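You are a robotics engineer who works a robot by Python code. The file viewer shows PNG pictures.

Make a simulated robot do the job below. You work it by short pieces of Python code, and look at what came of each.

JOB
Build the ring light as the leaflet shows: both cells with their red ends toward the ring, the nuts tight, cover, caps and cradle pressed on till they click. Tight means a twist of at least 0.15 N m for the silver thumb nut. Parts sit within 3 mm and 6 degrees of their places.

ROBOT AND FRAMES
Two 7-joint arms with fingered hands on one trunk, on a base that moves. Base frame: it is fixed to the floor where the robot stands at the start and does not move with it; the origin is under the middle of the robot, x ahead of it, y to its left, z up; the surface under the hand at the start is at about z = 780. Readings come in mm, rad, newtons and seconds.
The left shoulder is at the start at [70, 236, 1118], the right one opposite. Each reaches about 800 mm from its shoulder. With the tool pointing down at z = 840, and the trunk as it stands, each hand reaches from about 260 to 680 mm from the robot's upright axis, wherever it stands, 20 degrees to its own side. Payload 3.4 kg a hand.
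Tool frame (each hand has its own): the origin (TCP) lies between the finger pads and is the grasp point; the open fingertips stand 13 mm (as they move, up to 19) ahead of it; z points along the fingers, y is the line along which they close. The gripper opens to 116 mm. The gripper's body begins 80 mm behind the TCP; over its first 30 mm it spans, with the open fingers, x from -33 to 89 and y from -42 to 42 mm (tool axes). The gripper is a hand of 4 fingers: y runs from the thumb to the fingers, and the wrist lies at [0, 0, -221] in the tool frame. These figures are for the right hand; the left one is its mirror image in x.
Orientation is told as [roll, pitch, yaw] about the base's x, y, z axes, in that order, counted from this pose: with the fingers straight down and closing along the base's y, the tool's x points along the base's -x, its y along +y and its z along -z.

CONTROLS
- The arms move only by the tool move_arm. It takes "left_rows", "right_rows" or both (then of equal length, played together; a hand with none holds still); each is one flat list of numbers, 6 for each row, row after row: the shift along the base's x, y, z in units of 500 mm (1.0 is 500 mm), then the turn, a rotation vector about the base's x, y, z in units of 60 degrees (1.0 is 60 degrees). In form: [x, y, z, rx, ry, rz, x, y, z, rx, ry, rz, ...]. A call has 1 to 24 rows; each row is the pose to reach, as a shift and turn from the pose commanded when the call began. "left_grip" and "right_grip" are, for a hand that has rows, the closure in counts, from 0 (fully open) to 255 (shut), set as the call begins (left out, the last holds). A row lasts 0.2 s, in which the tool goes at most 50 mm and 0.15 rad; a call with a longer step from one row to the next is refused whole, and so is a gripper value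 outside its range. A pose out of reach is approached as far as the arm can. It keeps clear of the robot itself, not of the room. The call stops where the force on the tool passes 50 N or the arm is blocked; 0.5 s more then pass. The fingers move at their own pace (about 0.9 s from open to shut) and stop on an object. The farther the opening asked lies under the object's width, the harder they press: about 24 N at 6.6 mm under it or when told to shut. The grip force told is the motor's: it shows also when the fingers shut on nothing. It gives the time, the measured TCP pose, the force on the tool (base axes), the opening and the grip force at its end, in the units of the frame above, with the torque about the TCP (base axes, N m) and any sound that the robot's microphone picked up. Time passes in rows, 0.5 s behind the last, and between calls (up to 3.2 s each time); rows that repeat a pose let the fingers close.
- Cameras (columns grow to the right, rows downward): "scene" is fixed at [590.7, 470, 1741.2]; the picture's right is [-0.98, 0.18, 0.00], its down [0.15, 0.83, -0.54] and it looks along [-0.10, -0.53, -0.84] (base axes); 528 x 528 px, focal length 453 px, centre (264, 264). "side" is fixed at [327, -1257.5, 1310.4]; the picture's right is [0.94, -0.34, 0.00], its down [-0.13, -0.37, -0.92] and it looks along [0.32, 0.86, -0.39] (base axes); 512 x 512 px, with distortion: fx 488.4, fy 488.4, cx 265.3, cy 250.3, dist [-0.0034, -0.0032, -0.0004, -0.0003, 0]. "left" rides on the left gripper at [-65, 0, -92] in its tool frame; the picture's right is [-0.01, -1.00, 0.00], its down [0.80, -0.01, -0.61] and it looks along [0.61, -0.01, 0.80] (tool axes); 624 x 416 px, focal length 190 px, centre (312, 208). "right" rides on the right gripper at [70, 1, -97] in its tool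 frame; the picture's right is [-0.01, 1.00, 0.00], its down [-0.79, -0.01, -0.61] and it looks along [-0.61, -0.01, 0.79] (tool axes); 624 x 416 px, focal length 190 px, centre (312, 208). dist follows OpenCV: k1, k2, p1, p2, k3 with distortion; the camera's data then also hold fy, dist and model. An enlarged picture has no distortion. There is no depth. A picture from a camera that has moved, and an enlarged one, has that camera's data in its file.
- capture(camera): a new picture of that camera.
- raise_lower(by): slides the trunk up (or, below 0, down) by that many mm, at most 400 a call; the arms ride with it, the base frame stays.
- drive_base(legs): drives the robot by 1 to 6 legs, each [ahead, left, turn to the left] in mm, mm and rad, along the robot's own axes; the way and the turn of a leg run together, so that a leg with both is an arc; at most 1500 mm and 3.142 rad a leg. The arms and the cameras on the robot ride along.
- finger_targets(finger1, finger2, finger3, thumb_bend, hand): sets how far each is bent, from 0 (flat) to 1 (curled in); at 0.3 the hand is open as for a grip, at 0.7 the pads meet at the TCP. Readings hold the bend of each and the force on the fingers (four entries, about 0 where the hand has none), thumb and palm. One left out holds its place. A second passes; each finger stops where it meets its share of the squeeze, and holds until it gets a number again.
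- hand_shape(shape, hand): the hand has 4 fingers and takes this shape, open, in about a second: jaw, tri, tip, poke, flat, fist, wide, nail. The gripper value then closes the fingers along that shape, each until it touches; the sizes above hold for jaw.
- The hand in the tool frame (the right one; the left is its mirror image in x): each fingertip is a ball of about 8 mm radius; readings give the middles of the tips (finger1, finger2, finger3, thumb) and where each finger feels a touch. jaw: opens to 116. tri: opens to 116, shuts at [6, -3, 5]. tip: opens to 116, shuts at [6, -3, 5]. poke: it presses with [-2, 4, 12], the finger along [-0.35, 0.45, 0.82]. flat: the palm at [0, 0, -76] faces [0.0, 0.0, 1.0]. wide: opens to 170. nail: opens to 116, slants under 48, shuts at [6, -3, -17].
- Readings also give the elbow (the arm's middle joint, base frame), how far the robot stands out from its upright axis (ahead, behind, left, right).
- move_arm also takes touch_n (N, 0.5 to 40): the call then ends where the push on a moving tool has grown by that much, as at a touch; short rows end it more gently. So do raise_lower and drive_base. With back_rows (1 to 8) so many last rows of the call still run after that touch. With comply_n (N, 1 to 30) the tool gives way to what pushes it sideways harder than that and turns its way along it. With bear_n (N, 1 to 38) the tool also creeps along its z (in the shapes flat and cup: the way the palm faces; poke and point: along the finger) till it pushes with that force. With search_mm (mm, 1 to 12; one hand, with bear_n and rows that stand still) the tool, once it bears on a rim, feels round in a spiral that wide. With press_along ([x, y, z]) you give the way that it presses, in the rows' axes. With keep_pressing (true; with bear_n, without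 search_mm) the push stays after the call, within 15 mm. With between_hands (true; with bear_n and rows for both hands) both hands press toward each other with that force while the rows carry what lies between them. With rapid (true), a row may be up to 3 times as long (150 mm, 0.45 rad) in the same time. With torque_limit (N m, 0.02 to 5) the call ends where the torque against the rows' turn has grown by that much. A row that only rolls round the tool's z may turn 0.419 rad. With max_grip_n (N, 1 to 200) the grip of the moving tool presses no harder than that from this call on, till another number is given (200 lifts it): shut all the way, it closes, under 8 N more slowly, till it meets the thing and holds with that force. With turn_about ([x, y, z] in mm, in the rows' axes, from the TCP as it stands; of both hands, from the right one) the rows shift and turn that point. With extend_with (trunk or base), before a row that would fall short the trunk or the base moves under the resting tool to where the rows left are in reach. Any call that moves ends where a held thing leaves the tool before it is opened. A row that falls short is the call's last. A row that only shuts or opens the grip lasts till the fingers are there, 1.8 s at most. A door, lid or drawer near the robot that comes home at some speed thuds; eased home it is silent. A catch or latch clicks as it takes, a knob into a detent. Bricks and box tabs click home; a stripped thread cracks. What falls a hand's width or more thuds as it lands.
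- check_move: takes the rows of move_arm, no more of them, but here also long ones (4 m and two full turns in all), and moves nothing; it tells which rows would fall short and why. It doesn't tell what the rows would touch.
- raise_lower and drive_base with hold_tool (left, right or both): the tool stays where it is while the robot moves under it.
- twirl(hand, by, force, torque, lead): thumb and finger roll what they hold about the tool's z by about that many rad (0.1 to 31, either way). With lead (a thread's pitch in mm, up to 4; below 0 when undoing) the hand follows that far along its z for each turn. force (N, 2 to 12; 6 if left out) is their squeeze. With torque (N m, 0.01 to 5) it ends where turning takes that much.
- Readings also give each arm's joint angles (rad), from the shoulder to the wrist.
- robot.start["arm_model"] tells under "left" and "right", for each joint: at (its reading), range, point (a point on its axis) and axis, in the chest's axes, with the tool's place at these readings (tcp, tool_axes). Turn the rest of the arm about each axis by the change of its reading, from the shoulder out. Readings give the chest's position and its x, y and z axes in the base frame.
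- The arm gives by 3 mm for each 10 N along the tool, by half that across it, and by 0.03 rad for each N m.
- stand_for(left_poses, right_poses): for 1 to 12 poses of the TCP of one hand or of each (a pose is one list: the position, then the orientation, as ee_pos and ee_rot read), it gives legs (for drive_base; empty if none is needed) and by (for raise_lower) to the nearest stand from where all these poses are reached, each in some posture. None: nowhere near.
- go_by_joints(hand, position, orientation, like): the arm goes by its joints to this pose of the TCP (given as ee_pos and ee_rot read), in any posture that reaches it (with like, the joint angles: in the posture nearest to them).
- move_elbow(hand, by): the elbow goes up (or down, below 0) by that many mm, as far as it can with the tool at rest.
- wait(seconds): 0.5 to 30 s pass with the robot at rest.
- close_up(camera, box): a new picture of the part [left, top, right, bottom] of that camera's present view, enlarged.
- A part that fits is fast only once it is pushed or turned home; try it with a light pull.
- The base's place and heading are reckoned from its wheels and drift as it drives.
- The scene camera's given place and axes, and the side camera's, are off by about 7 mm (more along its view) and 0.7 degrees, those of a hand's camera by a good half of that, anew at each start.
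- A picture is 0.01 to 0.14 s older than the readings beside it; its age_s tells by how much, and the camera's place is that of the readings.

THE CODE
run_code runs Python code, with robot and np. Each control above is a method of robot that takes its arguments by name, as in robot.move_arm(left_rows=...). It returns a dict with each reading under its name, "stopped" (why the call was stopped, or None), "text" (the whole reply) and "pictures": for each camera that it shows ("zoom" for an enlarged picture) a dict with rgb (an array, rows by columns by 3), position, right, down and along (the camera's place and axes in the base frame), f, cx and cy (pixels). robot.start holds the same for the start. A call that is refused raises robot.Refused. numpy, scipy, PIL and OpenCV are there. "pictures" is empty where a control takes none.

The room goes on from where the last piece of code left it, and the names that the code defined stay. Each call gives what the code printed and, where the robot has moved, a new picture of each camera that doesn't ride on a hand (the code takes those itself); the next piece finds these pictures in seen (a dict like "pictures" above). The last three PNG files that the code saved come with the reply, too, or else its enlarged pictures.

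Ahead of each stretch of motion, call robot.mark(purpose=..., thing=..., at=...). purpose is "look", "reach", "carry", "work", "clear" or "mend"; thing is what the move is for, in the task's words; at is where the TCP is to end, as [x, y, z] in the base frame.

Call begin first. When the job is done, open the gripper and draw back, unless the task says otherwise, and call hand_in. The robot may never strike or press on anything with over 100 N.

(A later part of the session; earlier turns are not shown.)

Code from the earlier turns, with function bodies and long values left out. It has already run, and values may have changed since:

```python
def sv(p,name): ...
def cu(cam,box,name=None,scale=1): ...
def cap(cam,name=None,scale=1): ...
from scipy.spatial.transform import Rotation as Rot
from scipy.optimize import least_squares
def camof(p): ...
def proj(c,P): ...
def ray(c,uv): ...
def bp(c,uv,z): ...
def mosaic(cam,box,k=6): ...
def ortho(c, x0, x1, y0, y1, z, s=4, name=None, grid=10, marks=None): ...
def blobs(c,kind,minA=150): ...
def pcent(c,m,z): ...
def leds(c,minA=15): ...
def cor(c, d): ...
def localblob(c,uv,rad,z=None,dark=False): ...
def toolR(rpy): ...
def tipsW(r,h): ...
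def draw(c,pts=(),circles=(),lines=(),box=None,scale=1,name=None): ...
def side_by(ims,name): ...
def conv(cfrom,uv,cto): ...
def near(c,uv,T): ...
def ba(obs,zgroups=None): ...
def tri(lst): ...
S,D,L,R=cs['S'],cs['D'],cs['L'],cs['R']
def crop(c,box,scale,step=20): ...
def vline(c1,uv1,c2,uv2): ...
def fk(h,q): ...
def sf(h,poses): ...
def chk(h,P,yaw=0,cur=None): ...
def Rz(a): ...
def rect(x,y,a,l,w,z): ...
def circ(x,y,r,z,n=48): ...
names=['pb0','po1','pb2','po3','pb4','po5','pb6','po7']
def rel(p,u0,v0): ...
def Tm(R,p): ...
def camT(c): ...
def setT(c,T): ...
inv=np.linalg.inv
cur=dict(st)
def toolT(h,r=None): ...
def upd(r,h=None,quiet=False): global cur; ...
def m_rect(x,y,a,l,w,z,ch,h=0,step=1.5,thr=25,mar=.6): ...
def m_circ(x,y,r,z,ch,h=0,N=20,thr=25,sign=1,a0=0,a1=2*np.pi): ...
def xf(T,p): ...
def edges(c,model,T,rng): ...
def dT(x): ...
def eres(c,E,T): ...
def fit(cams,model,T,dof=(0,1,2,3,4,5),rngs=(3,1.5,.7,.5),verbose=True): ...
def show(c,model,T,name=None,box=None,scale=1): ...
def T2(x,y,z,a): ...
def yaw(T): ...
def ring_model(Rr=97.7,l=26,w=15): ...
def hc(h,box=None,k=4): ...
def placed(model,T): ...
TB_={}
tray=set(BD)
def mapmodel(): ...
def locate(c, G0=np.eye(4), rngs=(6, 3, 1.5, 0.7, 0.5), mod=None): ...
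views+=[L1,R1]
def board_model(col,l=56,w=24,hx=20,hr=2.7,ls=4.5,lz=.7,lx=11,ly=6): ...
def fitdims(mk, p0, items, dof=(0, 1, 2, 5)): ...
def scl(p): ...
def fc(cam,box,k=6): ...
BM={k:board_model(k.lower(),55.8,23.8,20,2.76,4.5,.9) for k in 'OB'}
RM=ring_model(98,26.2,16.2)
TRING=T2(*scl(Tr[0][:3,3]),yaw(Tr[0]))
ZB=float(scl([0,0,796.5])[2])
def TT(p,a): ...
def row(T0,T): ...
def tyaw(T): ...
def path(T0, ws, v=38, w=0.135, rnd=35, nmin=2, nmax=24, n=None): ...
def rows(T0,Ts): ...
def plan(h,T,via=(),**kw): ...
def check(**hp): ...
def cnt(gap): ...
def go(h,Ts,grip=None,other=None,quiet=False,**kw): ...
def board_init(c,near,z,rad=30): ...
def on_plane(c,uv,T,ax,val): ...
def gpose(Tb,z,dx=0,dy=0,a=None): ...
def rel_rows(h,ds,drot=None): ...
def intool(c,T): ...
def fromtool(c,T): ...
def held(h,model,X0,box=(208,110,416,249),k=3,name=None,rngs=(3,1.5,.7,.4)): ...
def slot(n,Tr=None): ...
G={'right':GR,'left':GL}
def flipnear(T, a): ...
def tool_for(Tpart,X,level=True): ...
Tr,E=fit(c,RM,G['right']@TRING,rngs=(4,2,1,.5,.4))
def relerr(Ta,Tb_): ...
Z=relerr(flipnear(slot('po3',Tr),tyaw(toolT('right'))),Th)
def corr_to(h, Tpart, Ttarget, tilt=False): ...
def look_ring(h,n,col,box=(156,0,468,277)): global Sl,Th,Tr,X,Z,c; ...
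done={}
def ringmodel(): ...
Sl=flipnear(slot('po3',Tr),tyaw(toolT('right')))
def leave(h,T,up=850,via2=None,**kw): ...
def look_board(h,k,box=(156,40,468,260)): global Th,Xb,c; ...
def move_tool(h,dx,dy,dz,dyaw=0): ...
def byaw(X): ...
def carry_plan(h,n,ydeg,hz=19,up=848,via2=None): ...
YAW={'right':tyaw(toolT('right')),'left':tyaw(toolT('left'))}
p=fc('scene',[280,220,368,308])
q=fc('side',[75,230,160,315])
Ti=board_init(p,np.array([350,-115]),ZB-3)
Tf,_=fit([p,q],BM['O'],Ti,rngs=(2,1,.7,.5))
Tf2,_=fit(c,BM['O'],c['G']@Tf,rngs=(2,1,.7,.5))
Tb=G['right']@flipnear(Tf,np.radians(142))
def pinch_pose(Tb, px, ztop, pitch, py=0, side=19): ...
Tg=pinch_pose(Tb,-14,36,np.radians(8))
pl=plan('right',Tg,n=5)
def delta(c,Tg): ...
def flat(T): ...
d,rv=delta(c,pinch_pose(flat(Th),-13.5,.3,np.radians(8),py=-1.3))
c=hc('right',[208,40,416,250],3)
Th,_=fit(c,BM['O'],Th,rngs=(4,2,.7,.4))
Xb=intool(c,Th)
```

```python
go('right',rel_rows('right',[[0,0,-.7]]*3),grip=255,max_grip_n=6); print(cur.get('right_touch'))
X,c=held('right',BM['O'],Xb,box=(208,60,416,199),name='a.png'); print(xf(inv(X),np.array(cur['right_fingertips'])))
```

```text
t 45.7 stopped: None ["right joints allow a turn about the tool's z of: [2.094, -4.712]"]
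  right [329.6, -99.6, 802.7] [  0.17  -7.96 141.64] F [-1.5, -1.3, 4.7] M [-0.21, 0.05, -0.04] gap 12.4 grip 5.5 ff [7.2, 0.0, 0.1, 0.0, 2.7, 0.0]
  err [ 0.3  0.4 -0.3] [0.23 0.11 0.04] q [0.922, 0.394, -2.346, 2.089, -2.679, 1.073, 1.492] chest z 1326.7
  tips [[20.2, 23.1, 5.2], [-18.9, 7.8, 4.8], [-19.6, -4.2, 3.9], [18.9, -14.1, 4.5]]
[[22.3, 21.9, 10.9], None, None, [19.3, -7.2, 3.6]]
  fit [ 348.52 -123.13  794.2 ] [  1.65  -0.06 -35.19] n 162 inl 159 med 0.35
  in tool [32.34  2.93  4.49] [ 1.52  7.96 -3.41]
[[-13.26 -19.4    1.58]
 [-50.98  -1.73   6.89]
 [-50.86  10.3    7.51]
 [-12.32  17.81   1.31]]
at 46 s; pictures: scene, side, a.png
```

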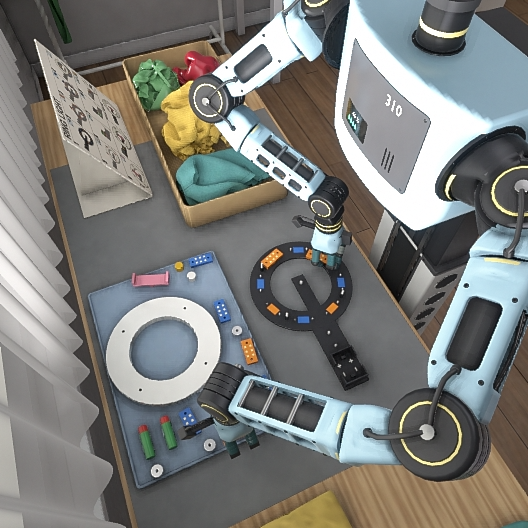

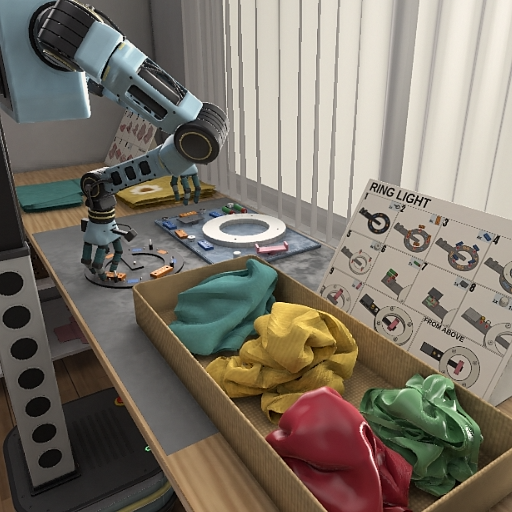

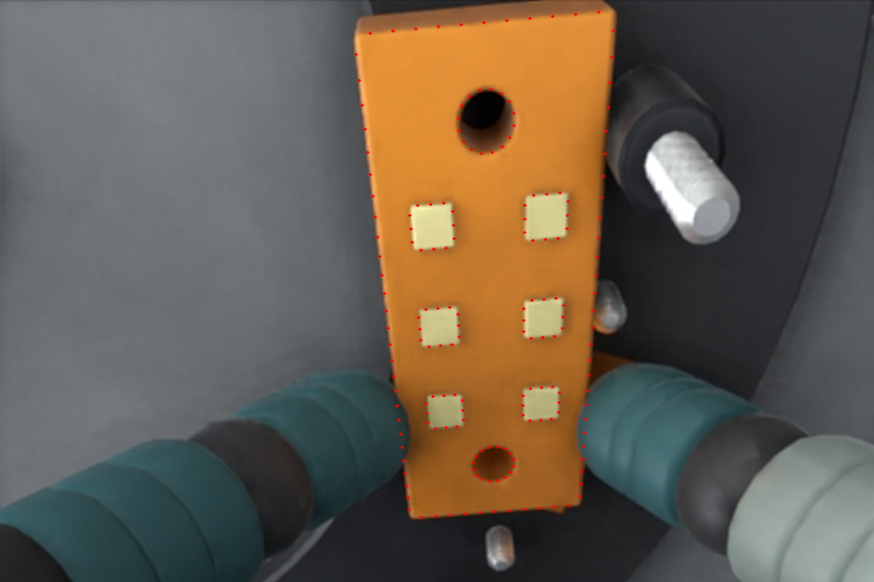

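```python
go('right',rel_rows('right',[[0,0,3],[0,0,8],[0,0,12]])); print(cur.get('right_touch'))
X,c=held('right',BM['O'],X,box=(208,40,416,179),name='b.png',rngs=(6,3,1.5,.7,.4)); print(xf(inv(X),np.array(cur['right_fingertips'])))
look_ring('right','po5','O')
```

```text
t 46.8 stopped: None ["right joints allow a turn about the tool's z of: [2.094, -4.712]"]
  right [328.5, -99.8, 813.4] [ -0.17  -8.19 141.58] F [0.8, 0.4, -0.5] M [0.0, 0.0, 0.02] gap 11.2 grip 3.5 ff [2.6, 0.1, 0.1, 0.0, 2.6, 0.0]
  err [1.1 0.2 1.3] [-0.41  0.03  0.11] q [0.937, 0.41, -2.342, 2.131, -2.683, 1.093, 1.494] chest z 1326.7
  tips [[18.7, 21.8, 5.0], [-18.8, 6.7, 5.3], [-19.6, -4.2, 3.9], [18.9, -14.1, 4.5]]
[[18.0, 15.9, 4.9], None, None, [19.0, -7.6, 4.8]]
  fit [ 350.1  -121.89  802.89] [  1.16   2.   -35.24] n 148 inl 142 med 0.31
  in tool [32.44  2.21  5.34] [ 0.63  6.09 -3.14]
[[-14.67 -18.79   2.06]
 [-51.12  -1.65   5.52]
 [-51.17   9.29   6.85]
 [-12.48  17.04   2.05]]
  fit [407.42 -59.66 786.87] [ -1.31   0.24 102.76] n 54 inl 46 med 0.14
  in tool [32.43  2.21  5.35]
  rel [17.92 15.59 17.4 ] [-0.42  3.42 19.43]
at 47 s; pictures: scene, side, b.png, a.png
```

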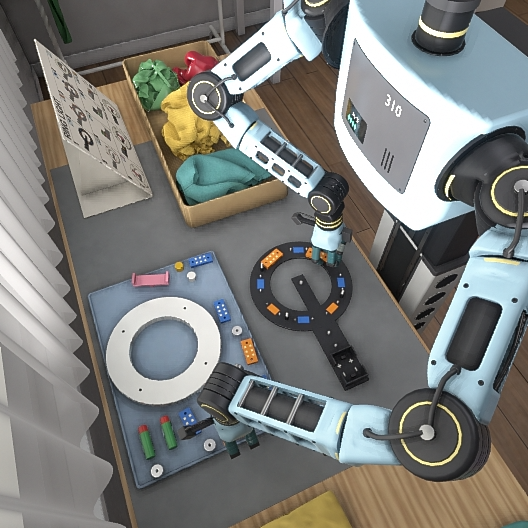

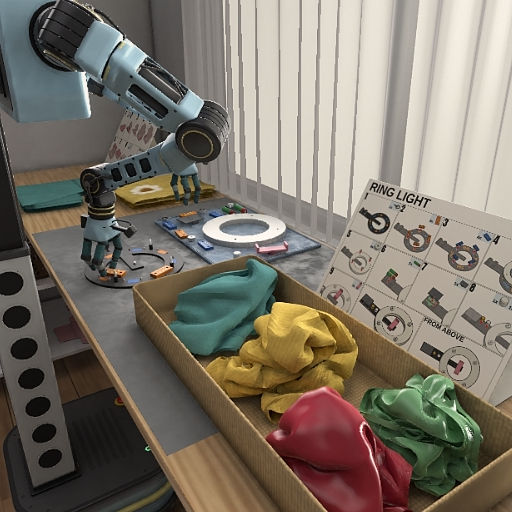

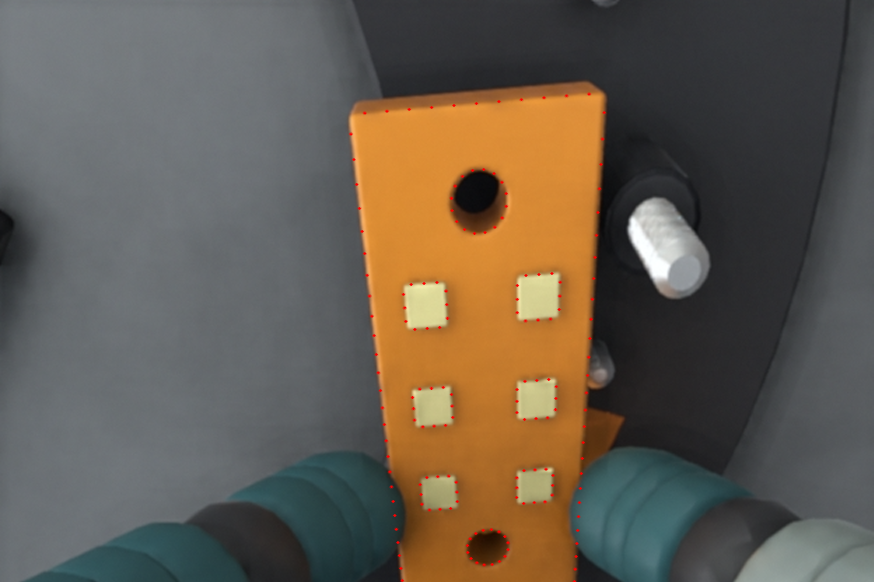

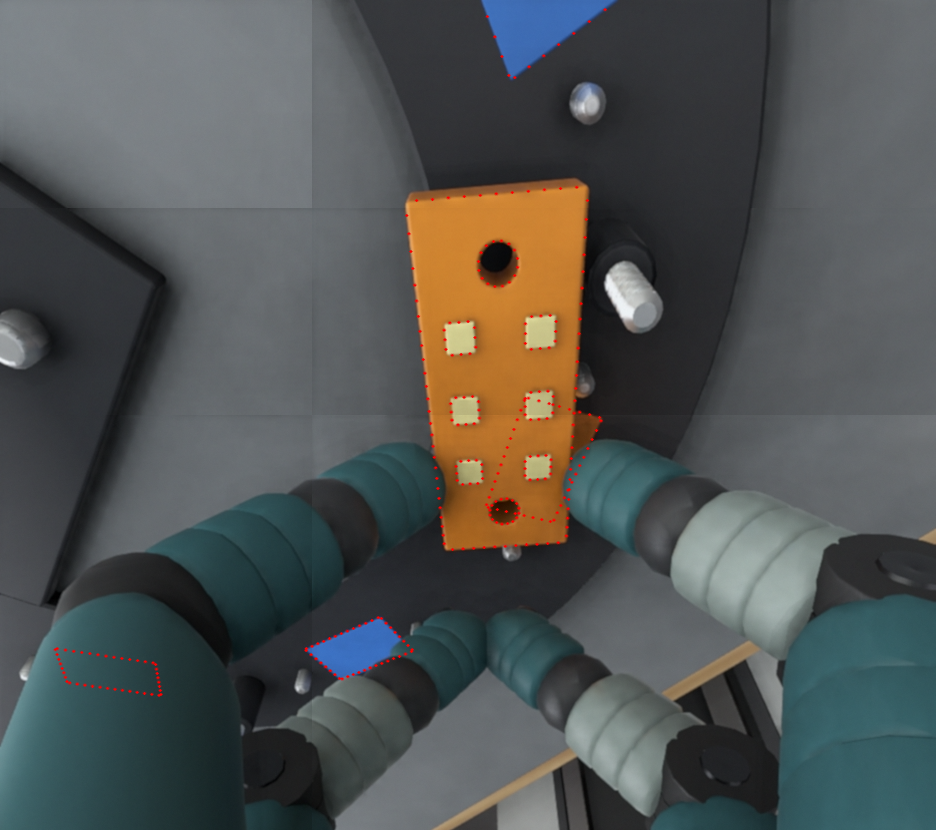

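```python
def rim_model(ro=122.5,ri=73.5):
    return [m_circ(0,0,ro,0,'dark',h='far',N=150,thr=12,a0=.27,a1=2*np.pi-.27),m_circ(0,0,ri,0,'dark',h='far',N=100,thr=12,sign=-1,a0=.25,a1=2*np.pi-.25)]
items=[([v],v['G']@TRING,()) for v in views if v['t'] in(27.2,28.8)]+[([L,R],TRING,())]
pr_,_=fitdims(rim_model,[122.3,73.8],items,dof=(5,))
RIMM=rim_model(*pr_)
def fit(cams,model,T,dof=(0,1,2,3,4,5),rngs=(3,1.5,.7,.5),verbose=True,level=None):
    if isinstance(cams,dict): cams=[cams]
    dof=list(dof)
    for rng in rngs:
        Es=[edges(c,model,T,rng) for c in cams]
        def res(v):
            x=np.zeros(6); x[dof]=v; T2_=T@dT(x); r=np.concatenate([eres(c,E,T2_) for c,E in zip(cams,Es) if len(E)])
            fs=max(.5,rng*1.2); r=np.sign(r)*fs*np.sqrt(np.log1p((r/fs)**2))
            pri=[v*np.array([.02,.02,.02,1,1,1])[dof]]
            if level: pri.append(T2_[:2,2]/np.radians(level)*.6)
            return np.concatenate([r]+pri)
        s=least_squares(res,np.zeros(len(dof)),x_scale=np.array([1,1,1,.02,.02,.02])[dof])
        x=np.zeros(6); x[dof]=s.x; T=T@dT(x)
    r=np.concatenate([eres(c,E,T) for c,E in zip(cams,Es) if len(E)])
    if verbose: print('  fit',T[:3,3],np.degrees(Rot.from_matrix(T[:3,:3]).as_euler('xyz')),'n',len(r),'inl',int((abs(r)<1).sum()),'med',np.median(abs(r)).round(2))
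    return T,Es
def ringmodel():
    m=[g for g,n in zip(RM,names) if n not in done]+RIMM
    for n,T in done.items(): m+=placed(BM[n[1].upper()],T)
    return m
def look_ring(h,n,col,box=(104,0,520,277),rb=(2,1,.5,.4)):
    global c,X,Th,Tr,Sl,Z
    c=hc(h,box,3)
    Th,_=fit(c,BM[col],fromtool(c,X),rngs=rb,verbose=False); X=intool(c,Th)
    Tr,E=fit(c,ringmodel(),G[h]@TRING,rngs=(4,2,1,.5,.4),level=.25); c['G']=Tr@inv(TRING); views.append(c)
    Sl=flipnear(slot(n,Tr),tyaw(toolT(h))); print('  in tool',X[:3,3]); Z=relerr(Sl,Th)
    show(c,placed(ringmodel(),Tr)+placed(BM[col],Th),np.eye(4),'a.png')
done['po3']=inv(TRING)@slot('po3')@T2(-.5,0,8.5,0); views.pop()
look_ring('right','po5','O')
```

```text
dims [137.62  80.66] med 0.067
  fit [407.34 -59.66 784.84] [ -0.06   0.02 102.77] n 59 inl 51 med 0.19
  in tool [32.45  2.2   5.31]
  rel [17.77 15.36 18.14] [ 0.6   2.52 19.44]
at 47 s; pictures: a.png
```

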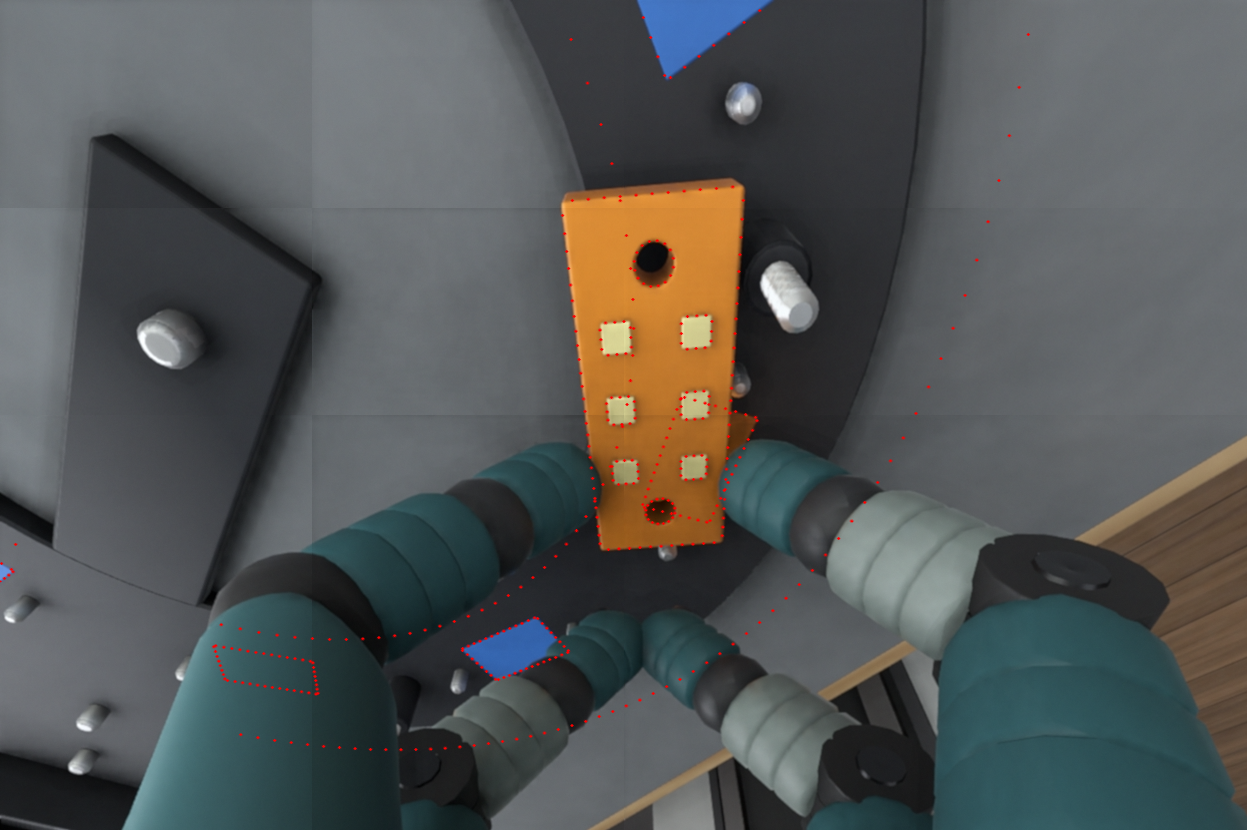

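```python
for uv in((920,50),(880,345),(750,583),(511,0),(583,185),(560,100)):
    p=xf(inv(Tr),bp(c,uv,Tr[2,3])); print(uv,np.hypot(*p[:2]).round(2))
for uv in((1480,250),(1592,450),(1400,870),(1230,441),(1000,945),(900,680)):
    p=xf(inv(TRING),bp(L,uv,TRING[2,3])); print(uv,np.hypot(*p[:2]).round(2))
for ro,ri in((121,75),(122,74)):
    for v,T in ((L,TRING),(c,Tr)):
        E=edges(v,rim_model(ro,ri),T,1.5); e=eres(v,E,T); print(ro,ri,[(int((E[:,7]==g).sum()),np.median(e[E[:,7]==g]).round(2),np.std(e[E[:,7]==g]).round(2)) for g in(0,1)])
```

```text
(920, 50) 123.91
(880, 345) 125.48
(750, 583) 126.03
(511, 0) 75.87
(583, 185) 75.69
(560, 100) 76.36
(1480, 250) 122.23
(1592, 450) 124.18
(1400, 870) 130.29
(1230, 441) 75.56
(1000, 945) 71.49
(900, 680) 73.91
121 75 [(1, np.float64(-1.57), np.float64(0.0)), (37, np.float64(0.74), np.float64(0.53))]
121 75 [(3, np.float64(-0.63), np.float64(1.62)), (7, np.float64(5.51), np.float64(3.53))]
122 74 [(17, np.float64(-4.32), np.float64(0.2)), (37, np.float64(4.12), np.float64(0.28))]
122 74 [(5, np.float64(-2.53), np.float64(2.68)), (1, np.float64(1.06), np.float64(0.0))]
at 47 s; pictures: none, as the robot has not moved
```

```python
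RIMM=[]
Tt=fromtool(c,np.eye(4))
def via_part(Ts):
    out=[]
    for T in Ts:
        d,rv=corr_to('right',Th,T); out.append((d,rv))
    return out
st_=[(9,12.7,19.5,19.4),(1,9.5,19.5,18),(-1.5,5.5,19.3,11),(-.8,1.8,19,4),(0,0,18.5,0),(0,0,18.3,0)]
v=via_part([Sl@T2(x,y,z,np.radians(a)) for x,y,z,a in st_])
go('right',rel_rows('right',[a for a,b in v],[b for a,b in v]))
look_ring('right','po5','O')
```

```text
t 48.3 stopped: None ["right joints allow a turn about the tool's z of: [1.396, -5.236]"]
  right [316.0, -87.6, 812.6] [  0.17  -7.96 122.61] F [-0.2, 0.8, -0.1] M [-0.01, 0.0, 0.01] gap 11.3 grip 3.2 ff [2.6, 0.0, 0.0, 0.0, 2.6, 0.0]
  err [-1.93 -0.02  0.94] [ 0.38 -0.16 -0.53] q [0.794, 0.435, -2.251, 2.124, -2.78, 1.187, 1.782] chest z 1325.2
  tips [[18.7, 21.8, 5.0], [-18.8, 6.7, 5.3], [-19.5, -5.7, 3.9], [18.9, -14.1, 4.5]]
  fit [411.45 -55.46 781.07] [  0.01  -0.22 104.  ] n 79 inl 55 med 0.58
  in tool [32.53  2.16  5.07]
  rel [-0.8  -5.66 22.09] [ 1.15  2.34 -1.01]
at 48 s; pictures: scene, side, a.png
```

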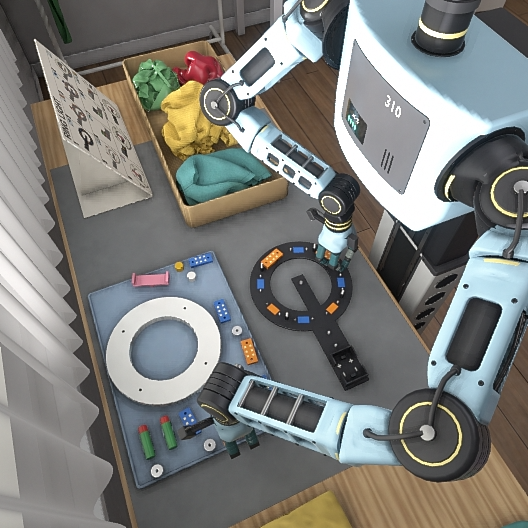

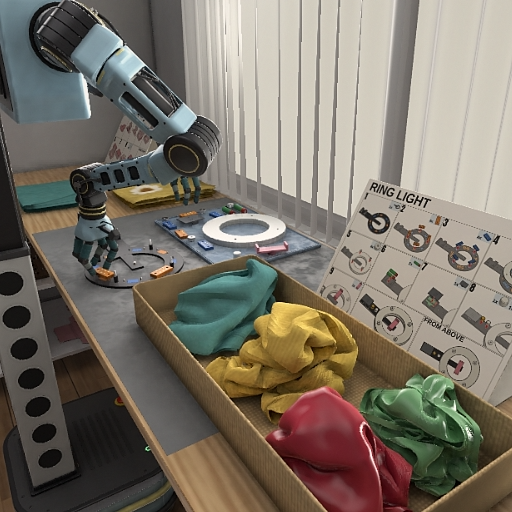

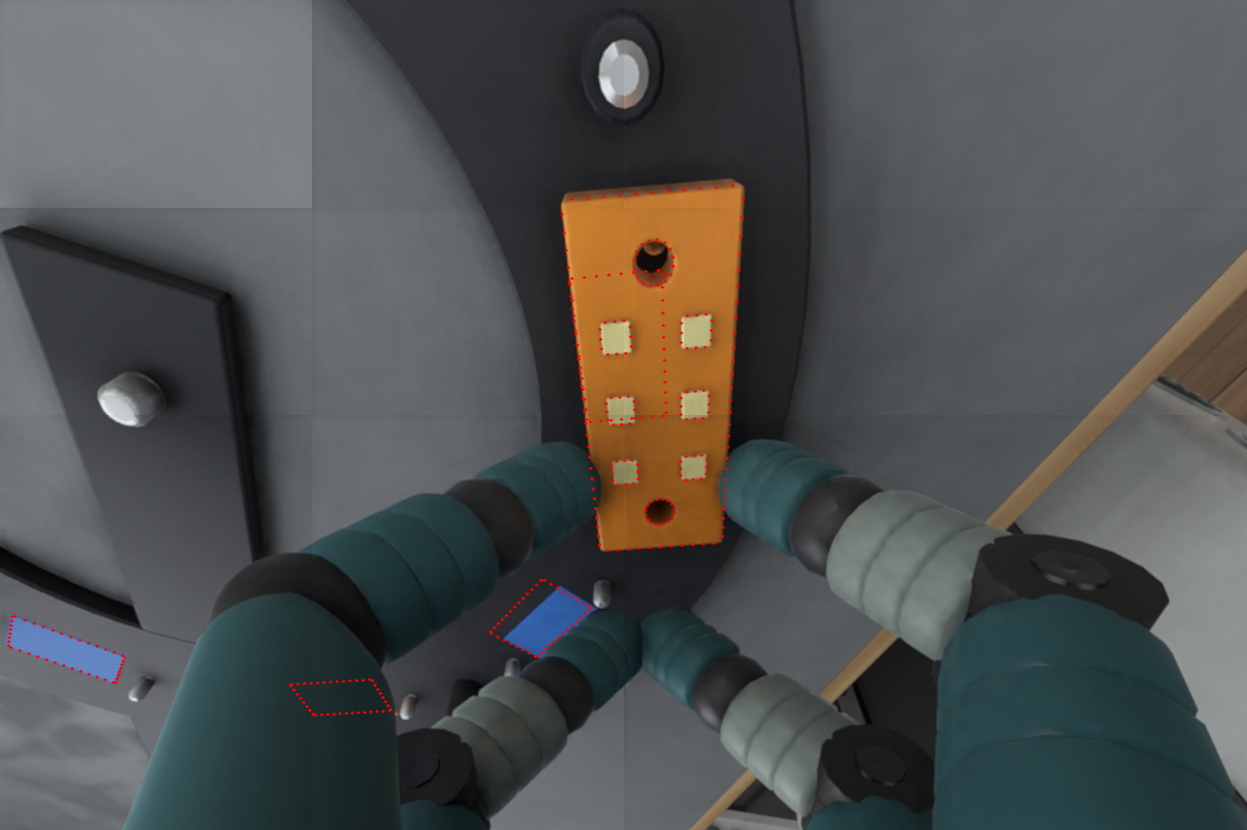

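```python
def m_cyl(c,T,x,y,r,z0,z1,ch='lum',thr=20,N=4):
    o=xf(inv(T),c['position']); d=np.array([o[0]-x,o[1]-y]); D_=np.linalg.norm(d)
    if D_<r*4: return []
    a=np.arctan2(d[1],d[0]); b=np.arccos(r/D_); p=[];n=[]
    for s in(-1,1):
        nn=np.array([np.cos(a+s*b),np.sin(a+s*b),0])
        for z in np.linspace(z0,z1,N): p.append(nn*r+[x,y,z]); n.append(nn)
    return [dict(p=np.array(p),n=np.array(n),t=np.tile([0,0,1.],(len(p),1)),ch=ch,h=0,thr=thr)]
STUD=[(102*np.cos(a),102*np.sin(a)) for a in np.radians([45,135,225,315])]
print([xf(inv(TRING),scl(p)) for p in ((463.33,27.99,814.6),(495.61,-112.26,814.55),(355.75,-144,814.69),(377.19,82,791.99),(370.1,114.14,792.09))])
def ringmodel(c=None,T=None,skip=()):
    m=[g for g,n in zip(RM,names) if n not in done and n not in skip]
    for n,Tb in done.items(): m+=placed(BM[n[1].upper()],Tb)
    if c is not None:
        for x,y in STUD: m+=m_cyl(c,T,x,y,2.5,18,27,N=5)+[m_circ(x,y,2.45,28,'lum',h='far',N=20)]
        for n in names:
            if n in done or n in skip: continue
            for s in(-20,20):
                p=xf(slot(n,np.eye(4)),np.array([s,0,0.])); m+=m_cyl(c,T,p[0],p[1],2.1,2,4,N=2)
        m+=m_cyl(c,T,0,0,4.3,2,5,N=4)
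    return m
def look_ring(h,n,col,box=(104,0,520,277),rb=(2,1,.5,.4),T0=None):
    global c,X,Th,Tr,Sl,Z
    c=hc(h,box,3)
    Th,_=fit(c,BM[col],fromtool(c,X),rngs=rb,verbose=False); X=intool(c,Th)
    T0=G[h]@TRING if T0 is None else T0; m=ringmodel(c,T0,(n,))
    Tr,E=fit(c,m,T0,rngs=(4,3,2,1,.5,.4),level=.25); c['G']=Tr@inv(TRING); views.append(c)
    Sl=flipnear(slot(n,Tr),tyaw(toolT(h))); print('  in tool',X[:3,3]); Z=relerr(Sl,Th)
    show(c,placed(m,Tr)+placed(BM[col],Th),np.eye(4),'a.png')
views.pop(); look_ring('right','po5','O')
```

```text
[array([ 72.03, -72.26,  28.9 ]), array([-72.39, -72.34,  28.84]), array([-72.03,  71.58,  28.99]), array([144.19,  -0.13,   6.21]), array([177.22,  -0.41,   6.31])]
  fit [407.56 -60.56 784.6 ] [ -0.06   0.03 102.7 ] n 99 inl 83 med 0.15
  in tool [32.54  2.16  5.06]
  rel [-0.27  0.45 18.52] [1.14 2.61 0.29]
at 48 s; pictures: a.png
```

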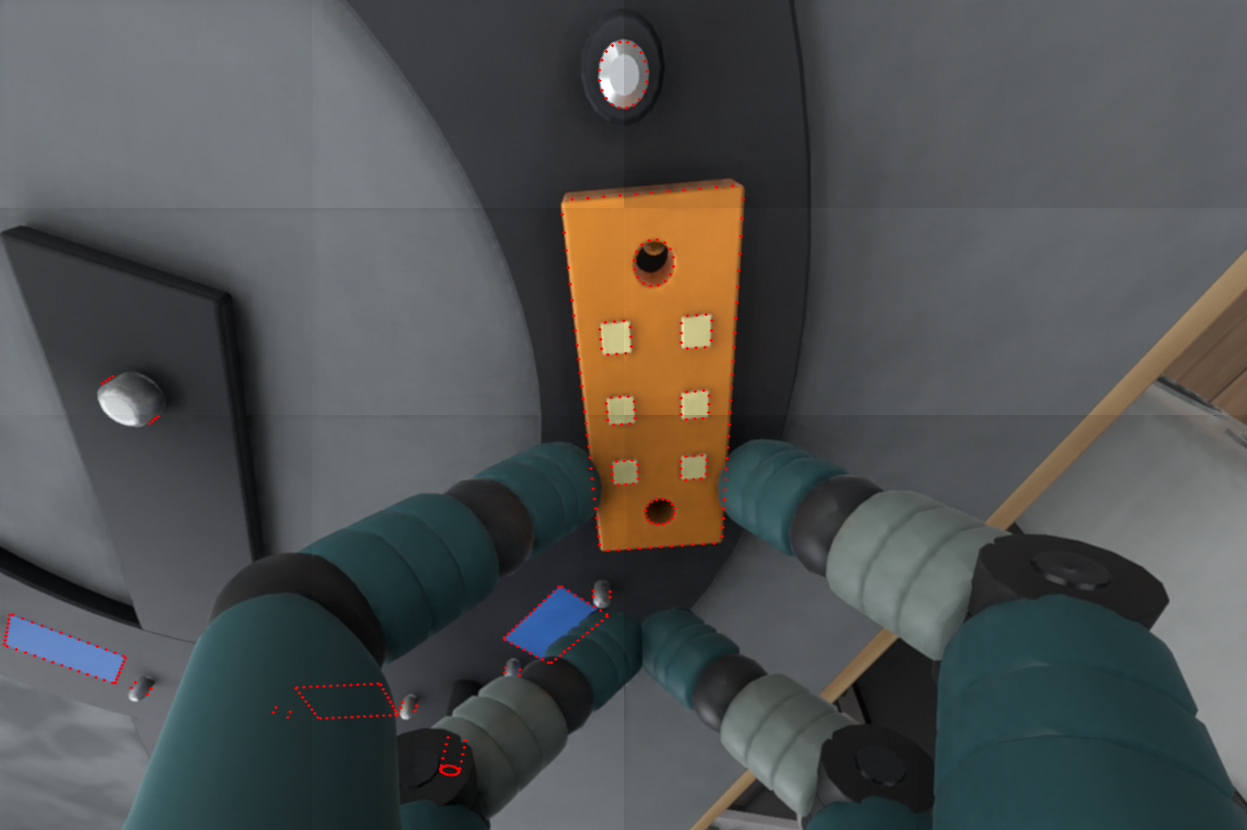

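```python
def seat(h,zend=8.0,touch=3):
    # bottom of the holes onto the slot's axis, then down
    off=Z[:3,2]*6; d,rv=corr_to(h,Th,Sl@T2(off[0],off[1],Z[2,3],0)); drop=Z[2,3]-zend+1.5
    zs=[1.0,max(1.5,Z[2,3]-15.5)]; zs+=list(np.linspace(zs[-1],drop,5)[1:])
    go(h,rel_rows(h,[[d[0],d[1],-z] for z in zs],rv),touch_n=touch)
seat('right',8.5); look_ring('right','po5','O',T0=Tr)
```

```text
t 50.5 stopped: stopped in row 6 (right hand): the force on the tool changed by as much as was asked; the commanded pose now lies on the row's line, as far along as the tool got ["right joints allow a turn about the tool's z of: [1.396, -5.236]", "stopped in row 6 (right hand): the force on the tool changed by as much as was asked; the commanded pose now lies on the row's line, as far along as the tool got"]
  right [314.4, -89.1, 803.4] [  0.    -7.51 122.04] F [1.2, 0.4, 0.9] M [-0.03, -0.07, 0.01] gap 11.0 grip 3.6 ff [3.0, 0.0, 0.0, 0.0, 5.0, 0.0]
  err [ 1.59  0.81 -2.32] [0.3  0.39 0.31] q [0.77, 0.429, -2.255, 2.089, -2.805, 1.178, 1.791] chest z 1325.2
  tips [[18.9, 21.0, 4.2], [-19.3, 6.7, 3.9], [-18.7, -5.8, 5.7], [19.2, -15.6, 4.7]]
  fit [406.48 -59.17 785.84] [ -0.     0.06 102.76] n 71 inl 57 med 0.11
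  in tool [32.44  1.33  4.49]
  rel [ 0.23 -0.77  9.38] [ 0.99  0.01 -0.04]
at 50 s; pictures: scene, side, a.png
```

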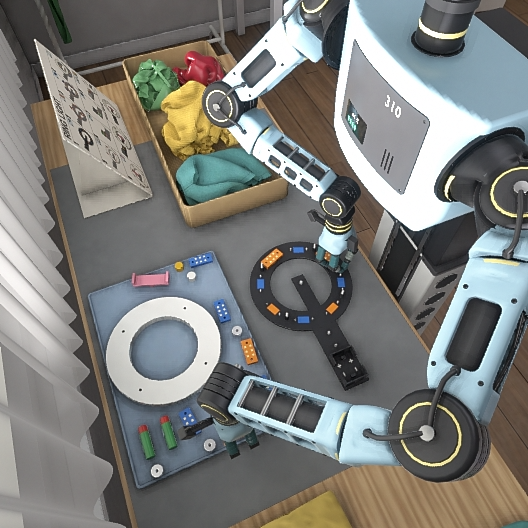

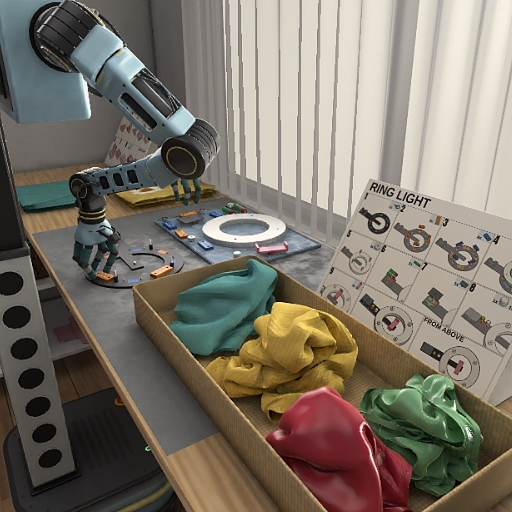

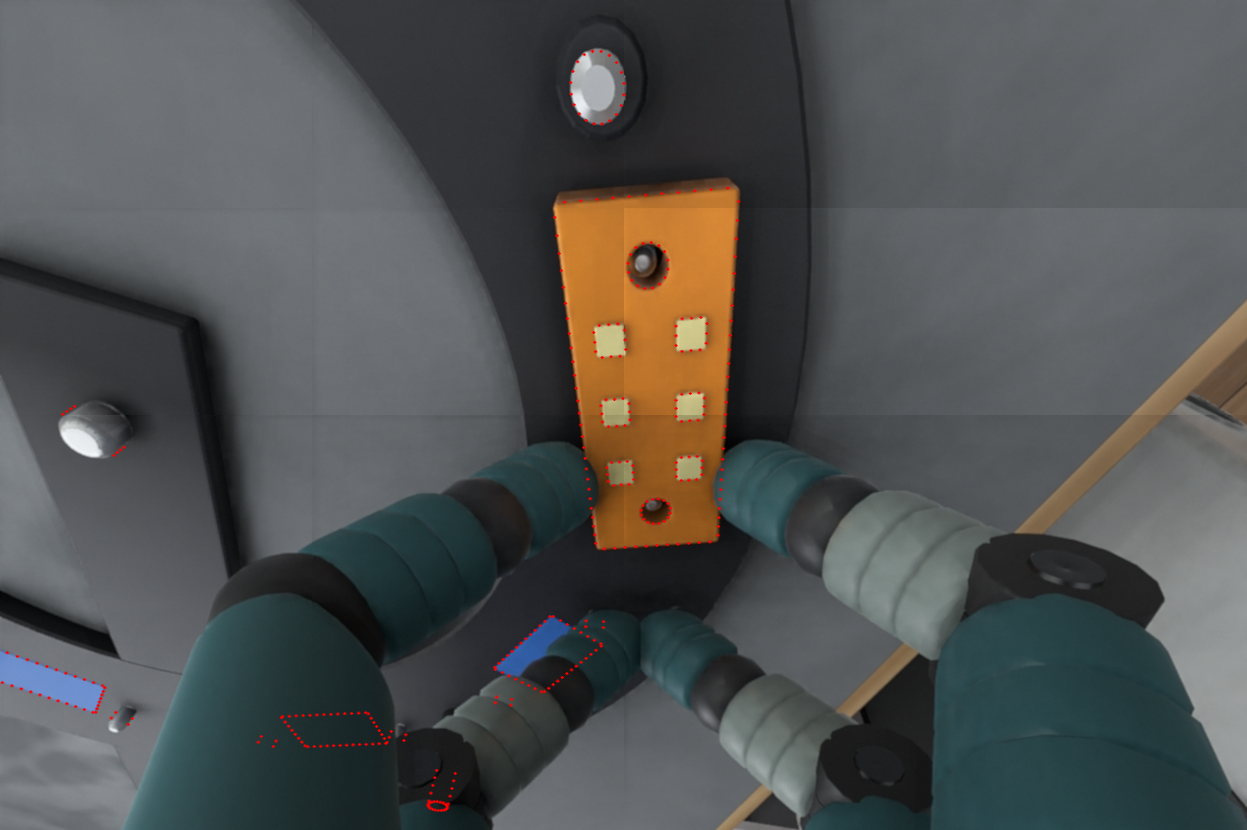

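```python
done['po5']=slot('po5',np.eye(4))@T2(0,0,8.5,0); tray.discard('O1')
robot.mark(purpose='clear',thing='orange LED board',at=[641,-165,850])
b=G['right']@TB_['B1']; Tg=gpose(b,850,0,0,yaw(b)+np.pi)
pl=leave('right',Tg,dyaw=np.radians(66)); r=check(right=pl+[gpose(b,800,0,0,yaw(b)+np.pi)])
if 'short' not in r['text']: go('right',pl,grip=cnt(30))
p=fc('scene',[280,220,368,308]); Tf,_=fit(p,BM['O'],TRING@done['po5'],dof=(0,1,5),rngs=(2,1,.5)); print((inv(slot('po5'))@Tf)[:3,3])
look_board('left','O4',box=(208,40,416,179)); c=hc('left',[240,60,384,200],6); sv(c,'a.png')
ortho(c,Th[0,3]-70,Th[0,3]+70,Th[1,3]-60,Th[1,3]+40,Th[2,3]-6,8,'b.png',10);
```

```text
[16] ['every row is in reach']
t 54.0 stopped: None ["right joints allow a turn about the tool's z of: [3.491, -2.793]"]
  right [642.0, -164.1, 847.5] [   0.23   -0.74 -171.72] F [-0.1, -0.5, 0.1] M [0.01, -0.02, -0.03] gap 29.8 grip 0.1 ff [0.1, 0.0, 0.0, 0.0, 0.0, 0.0]
  err [-0.99 -1.16  2.5 ] [ 0.33 -0.7  -0.13] q [1.347, 0.742, -2.145, 1.759, -1.927, 0.916, -0.321] chest z 1327.7
  tips [[19.0, 23.3, 5.0], [-19.2, 23.2, 5.3], [-19.3, -23.4, 4.8], [19.9, -22.8, 5.1]]
  fit [ 328.69 -116.12  793.39] [  0.    0.  -54.6] n 142 inl 140 med 0.18
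[ 0.52 -0.98  8.5 ]
  fit [619.72 260.93 795.53] [  -0.35    0.24 -165.24] n 120 inl 120 med 0.18
  in tool [-0.24 -0.12 53.77] [-0.49 -0.18 -0.14]
at 54 s; pictures: scene, side, a.png, b.png
```

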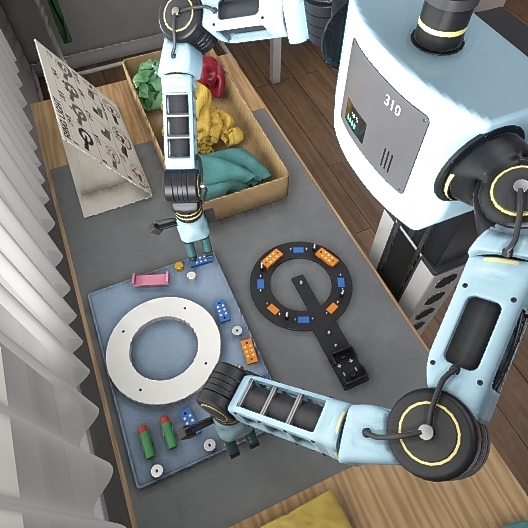

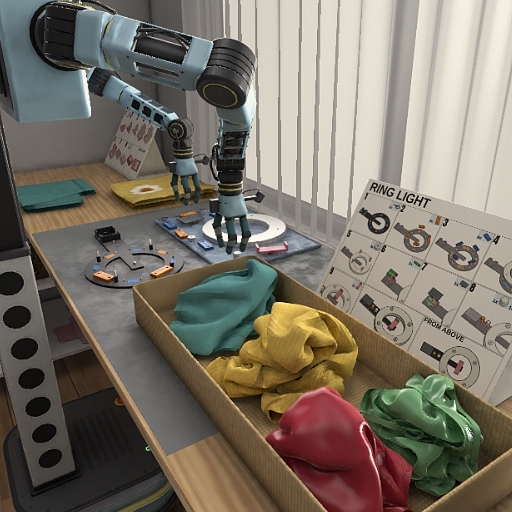

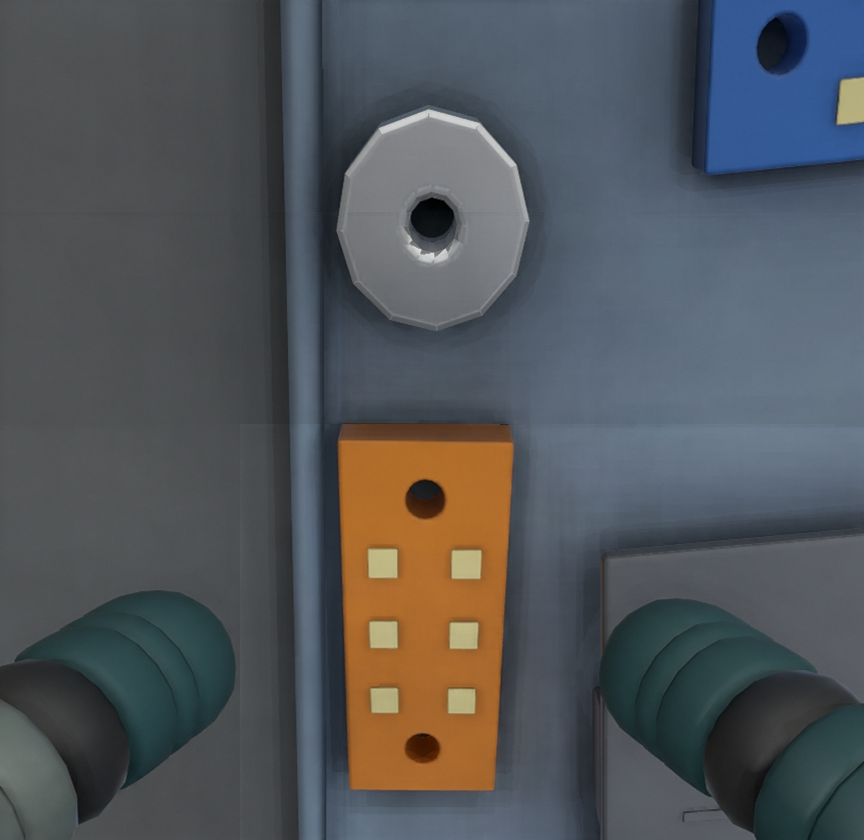

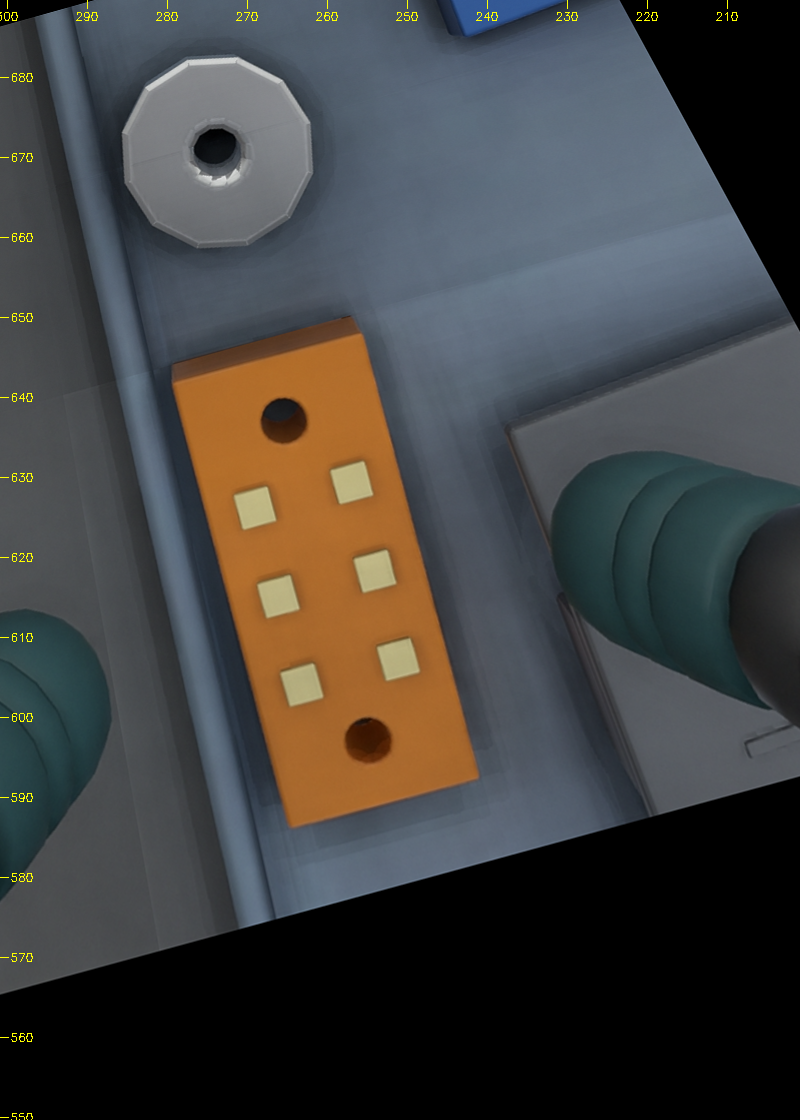

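```python
YAW['right']=np.radians(188.3)
robot.mark(purpose='reach',thing='orange LED board',at=[620,262,802])
d,rv=move_tool('left',Xb[0,3]-2,Xb[1,3]+3,-(Xb[2,3]-16),byaw(Xb))
go('left',rel_rows('left',[d*[.6,.6,.3],d*[1,1,.65],d*[1,1,.9],d],rv),grip=cnt(27.5))
look_board('left','O4',box=(208,100,416,239))
def tipdraw(h,box=(240,120,384,260),name='a.png',k=6):
    c2=hc(h,box,k); draw(c2,circles=[(xf(fromtool(c2,np.eye(4)),np.array(t)),8) for t in cur[h+'_fingertips']],name=name); return c2
tipdraw('left',(230,120,394,270));
```

```text
t 55.2 stopped: None ["left joints allow a turn about the tool's z of: [2.269, -3.84]"]
  left [623.4, 261.7, 813.9] [ 0.   -0.11 14.73] F [0.1, 0.3, -0.2] M [0.0, -0.01, -0.01] gap 26.5 grip 0.1 ff [0.0, 0.0, 0.0, 0.0, 0.1, 0.0]
  err [-2.77  0.85 -1.47] [-0.08 -0.14  0.15] q [1.014, 0.698, -1.707, 1.37, -1.939, 1.014, -0.716] chest z 1327.7
  tips [[-18.2, 21.3, 4.5], [18.1, 20.6, 4.0], [18.7, -21.9, 4.0], [-19.0, -20.5, 5.1]]
  fit [618.72 261.64 794.81] [  -0.      0.23 -165.25] n 169 inl 169 med 0.19
  in tool [ 2.43 -1.96 16.88] [-0.19 -0.25 -0.14]
at 55 s; pictures: scene, side, b.png, a.png
```

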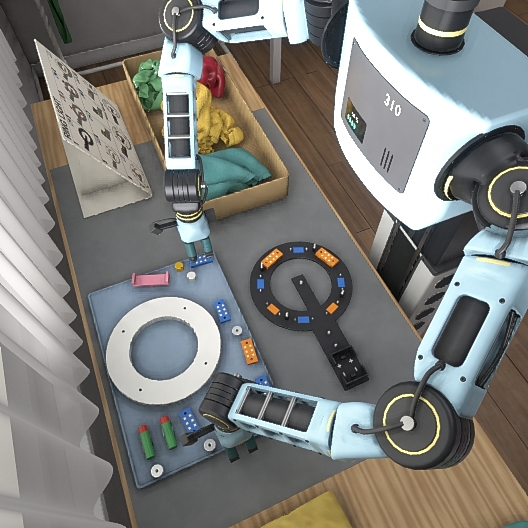

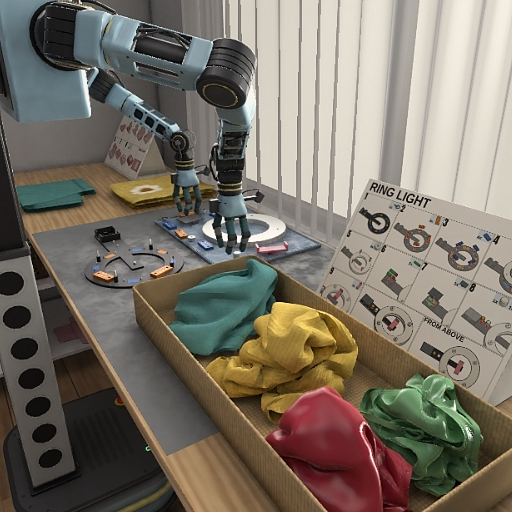

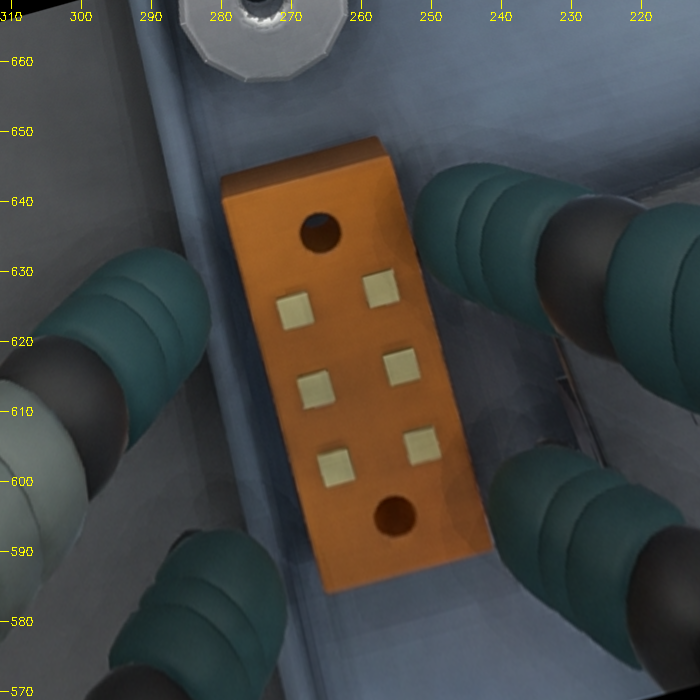

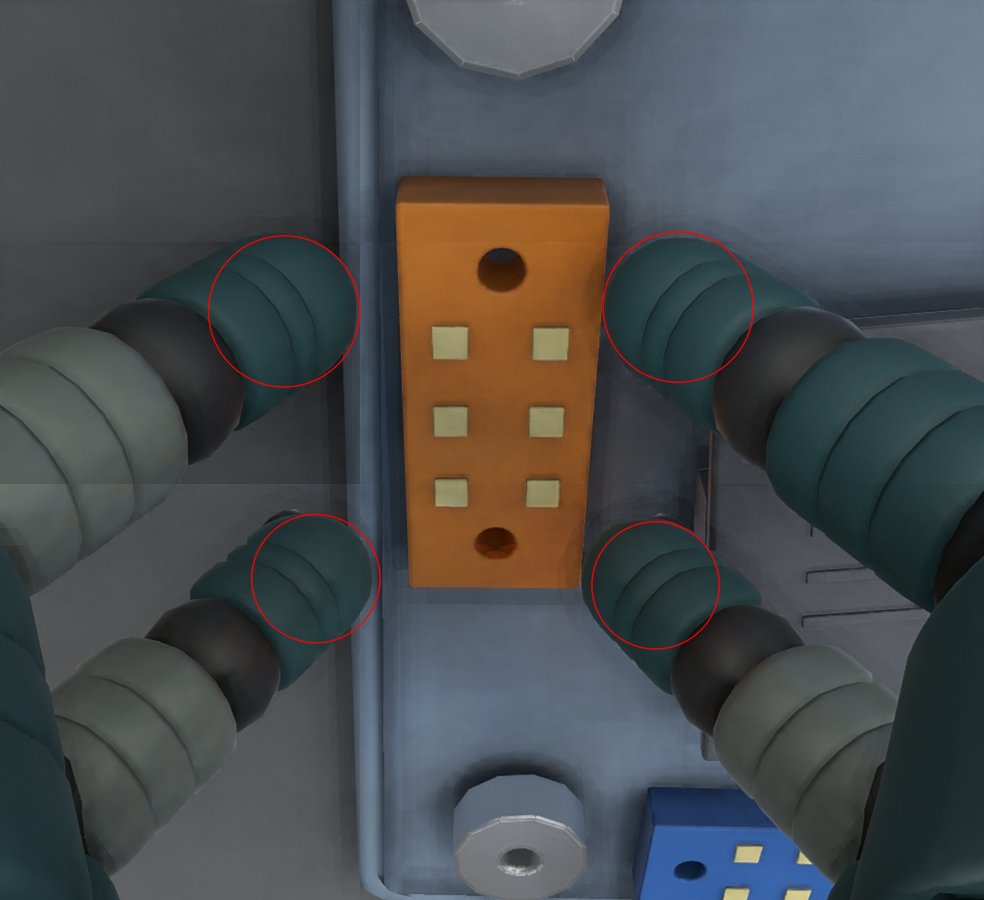

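```python
seq=[(0,-4),(0,-7),(2,-7.2),(4.2,-7.2),(5.8,-7.2),(5.0,-7.8),(3.6,-9.4)]
go('left',rel_rows('left',[move_tool('left',0,y,z)[0] for y,z in seq]),touch_n=4)
look_board('left','O4',box=(208,100,416,239)); tipdraw('left',(230,120,394,270)); print(cur['text'].count('_touch'))
```

```text
t 57.0 stopped: None ["left joints allow a turn about the tool's z of: [2.269, -3.84]"]
  left [621.2, 266.6, 805.0] [-0.11 -0.23 14.73] F [0.1, -1.4, 2.5] M [-0.04, -0.01, -0.02] gap 28.3 grip 0.0 ff [0.0, 0.1, 0.3, 0.0, 2.1, 0.0]
  err [ 1.28 -1.42 -0.5 ] [0.08 0.14 0.  ] q [0.998, 0.693, -1.707, 1.337, -1.937, 0.991, -0.738] chest z 1327.5
  tips [[-18.2, 21.3, 4.5], [18.1, 20.6, 4.0], [19.6, -21.8, 4.3], [-18.4, -22.4, 3.8]]
  fit [618.97 262.75 794.78] [  -0.08    0.15 -167.42] n 165 inl 162 med 0.24
  in tool [ 2.04 -3.31  8.42] [-0.31 -0.07  1.92]
1
at 57 s; pictures: scene, side, b.png, a.png
```

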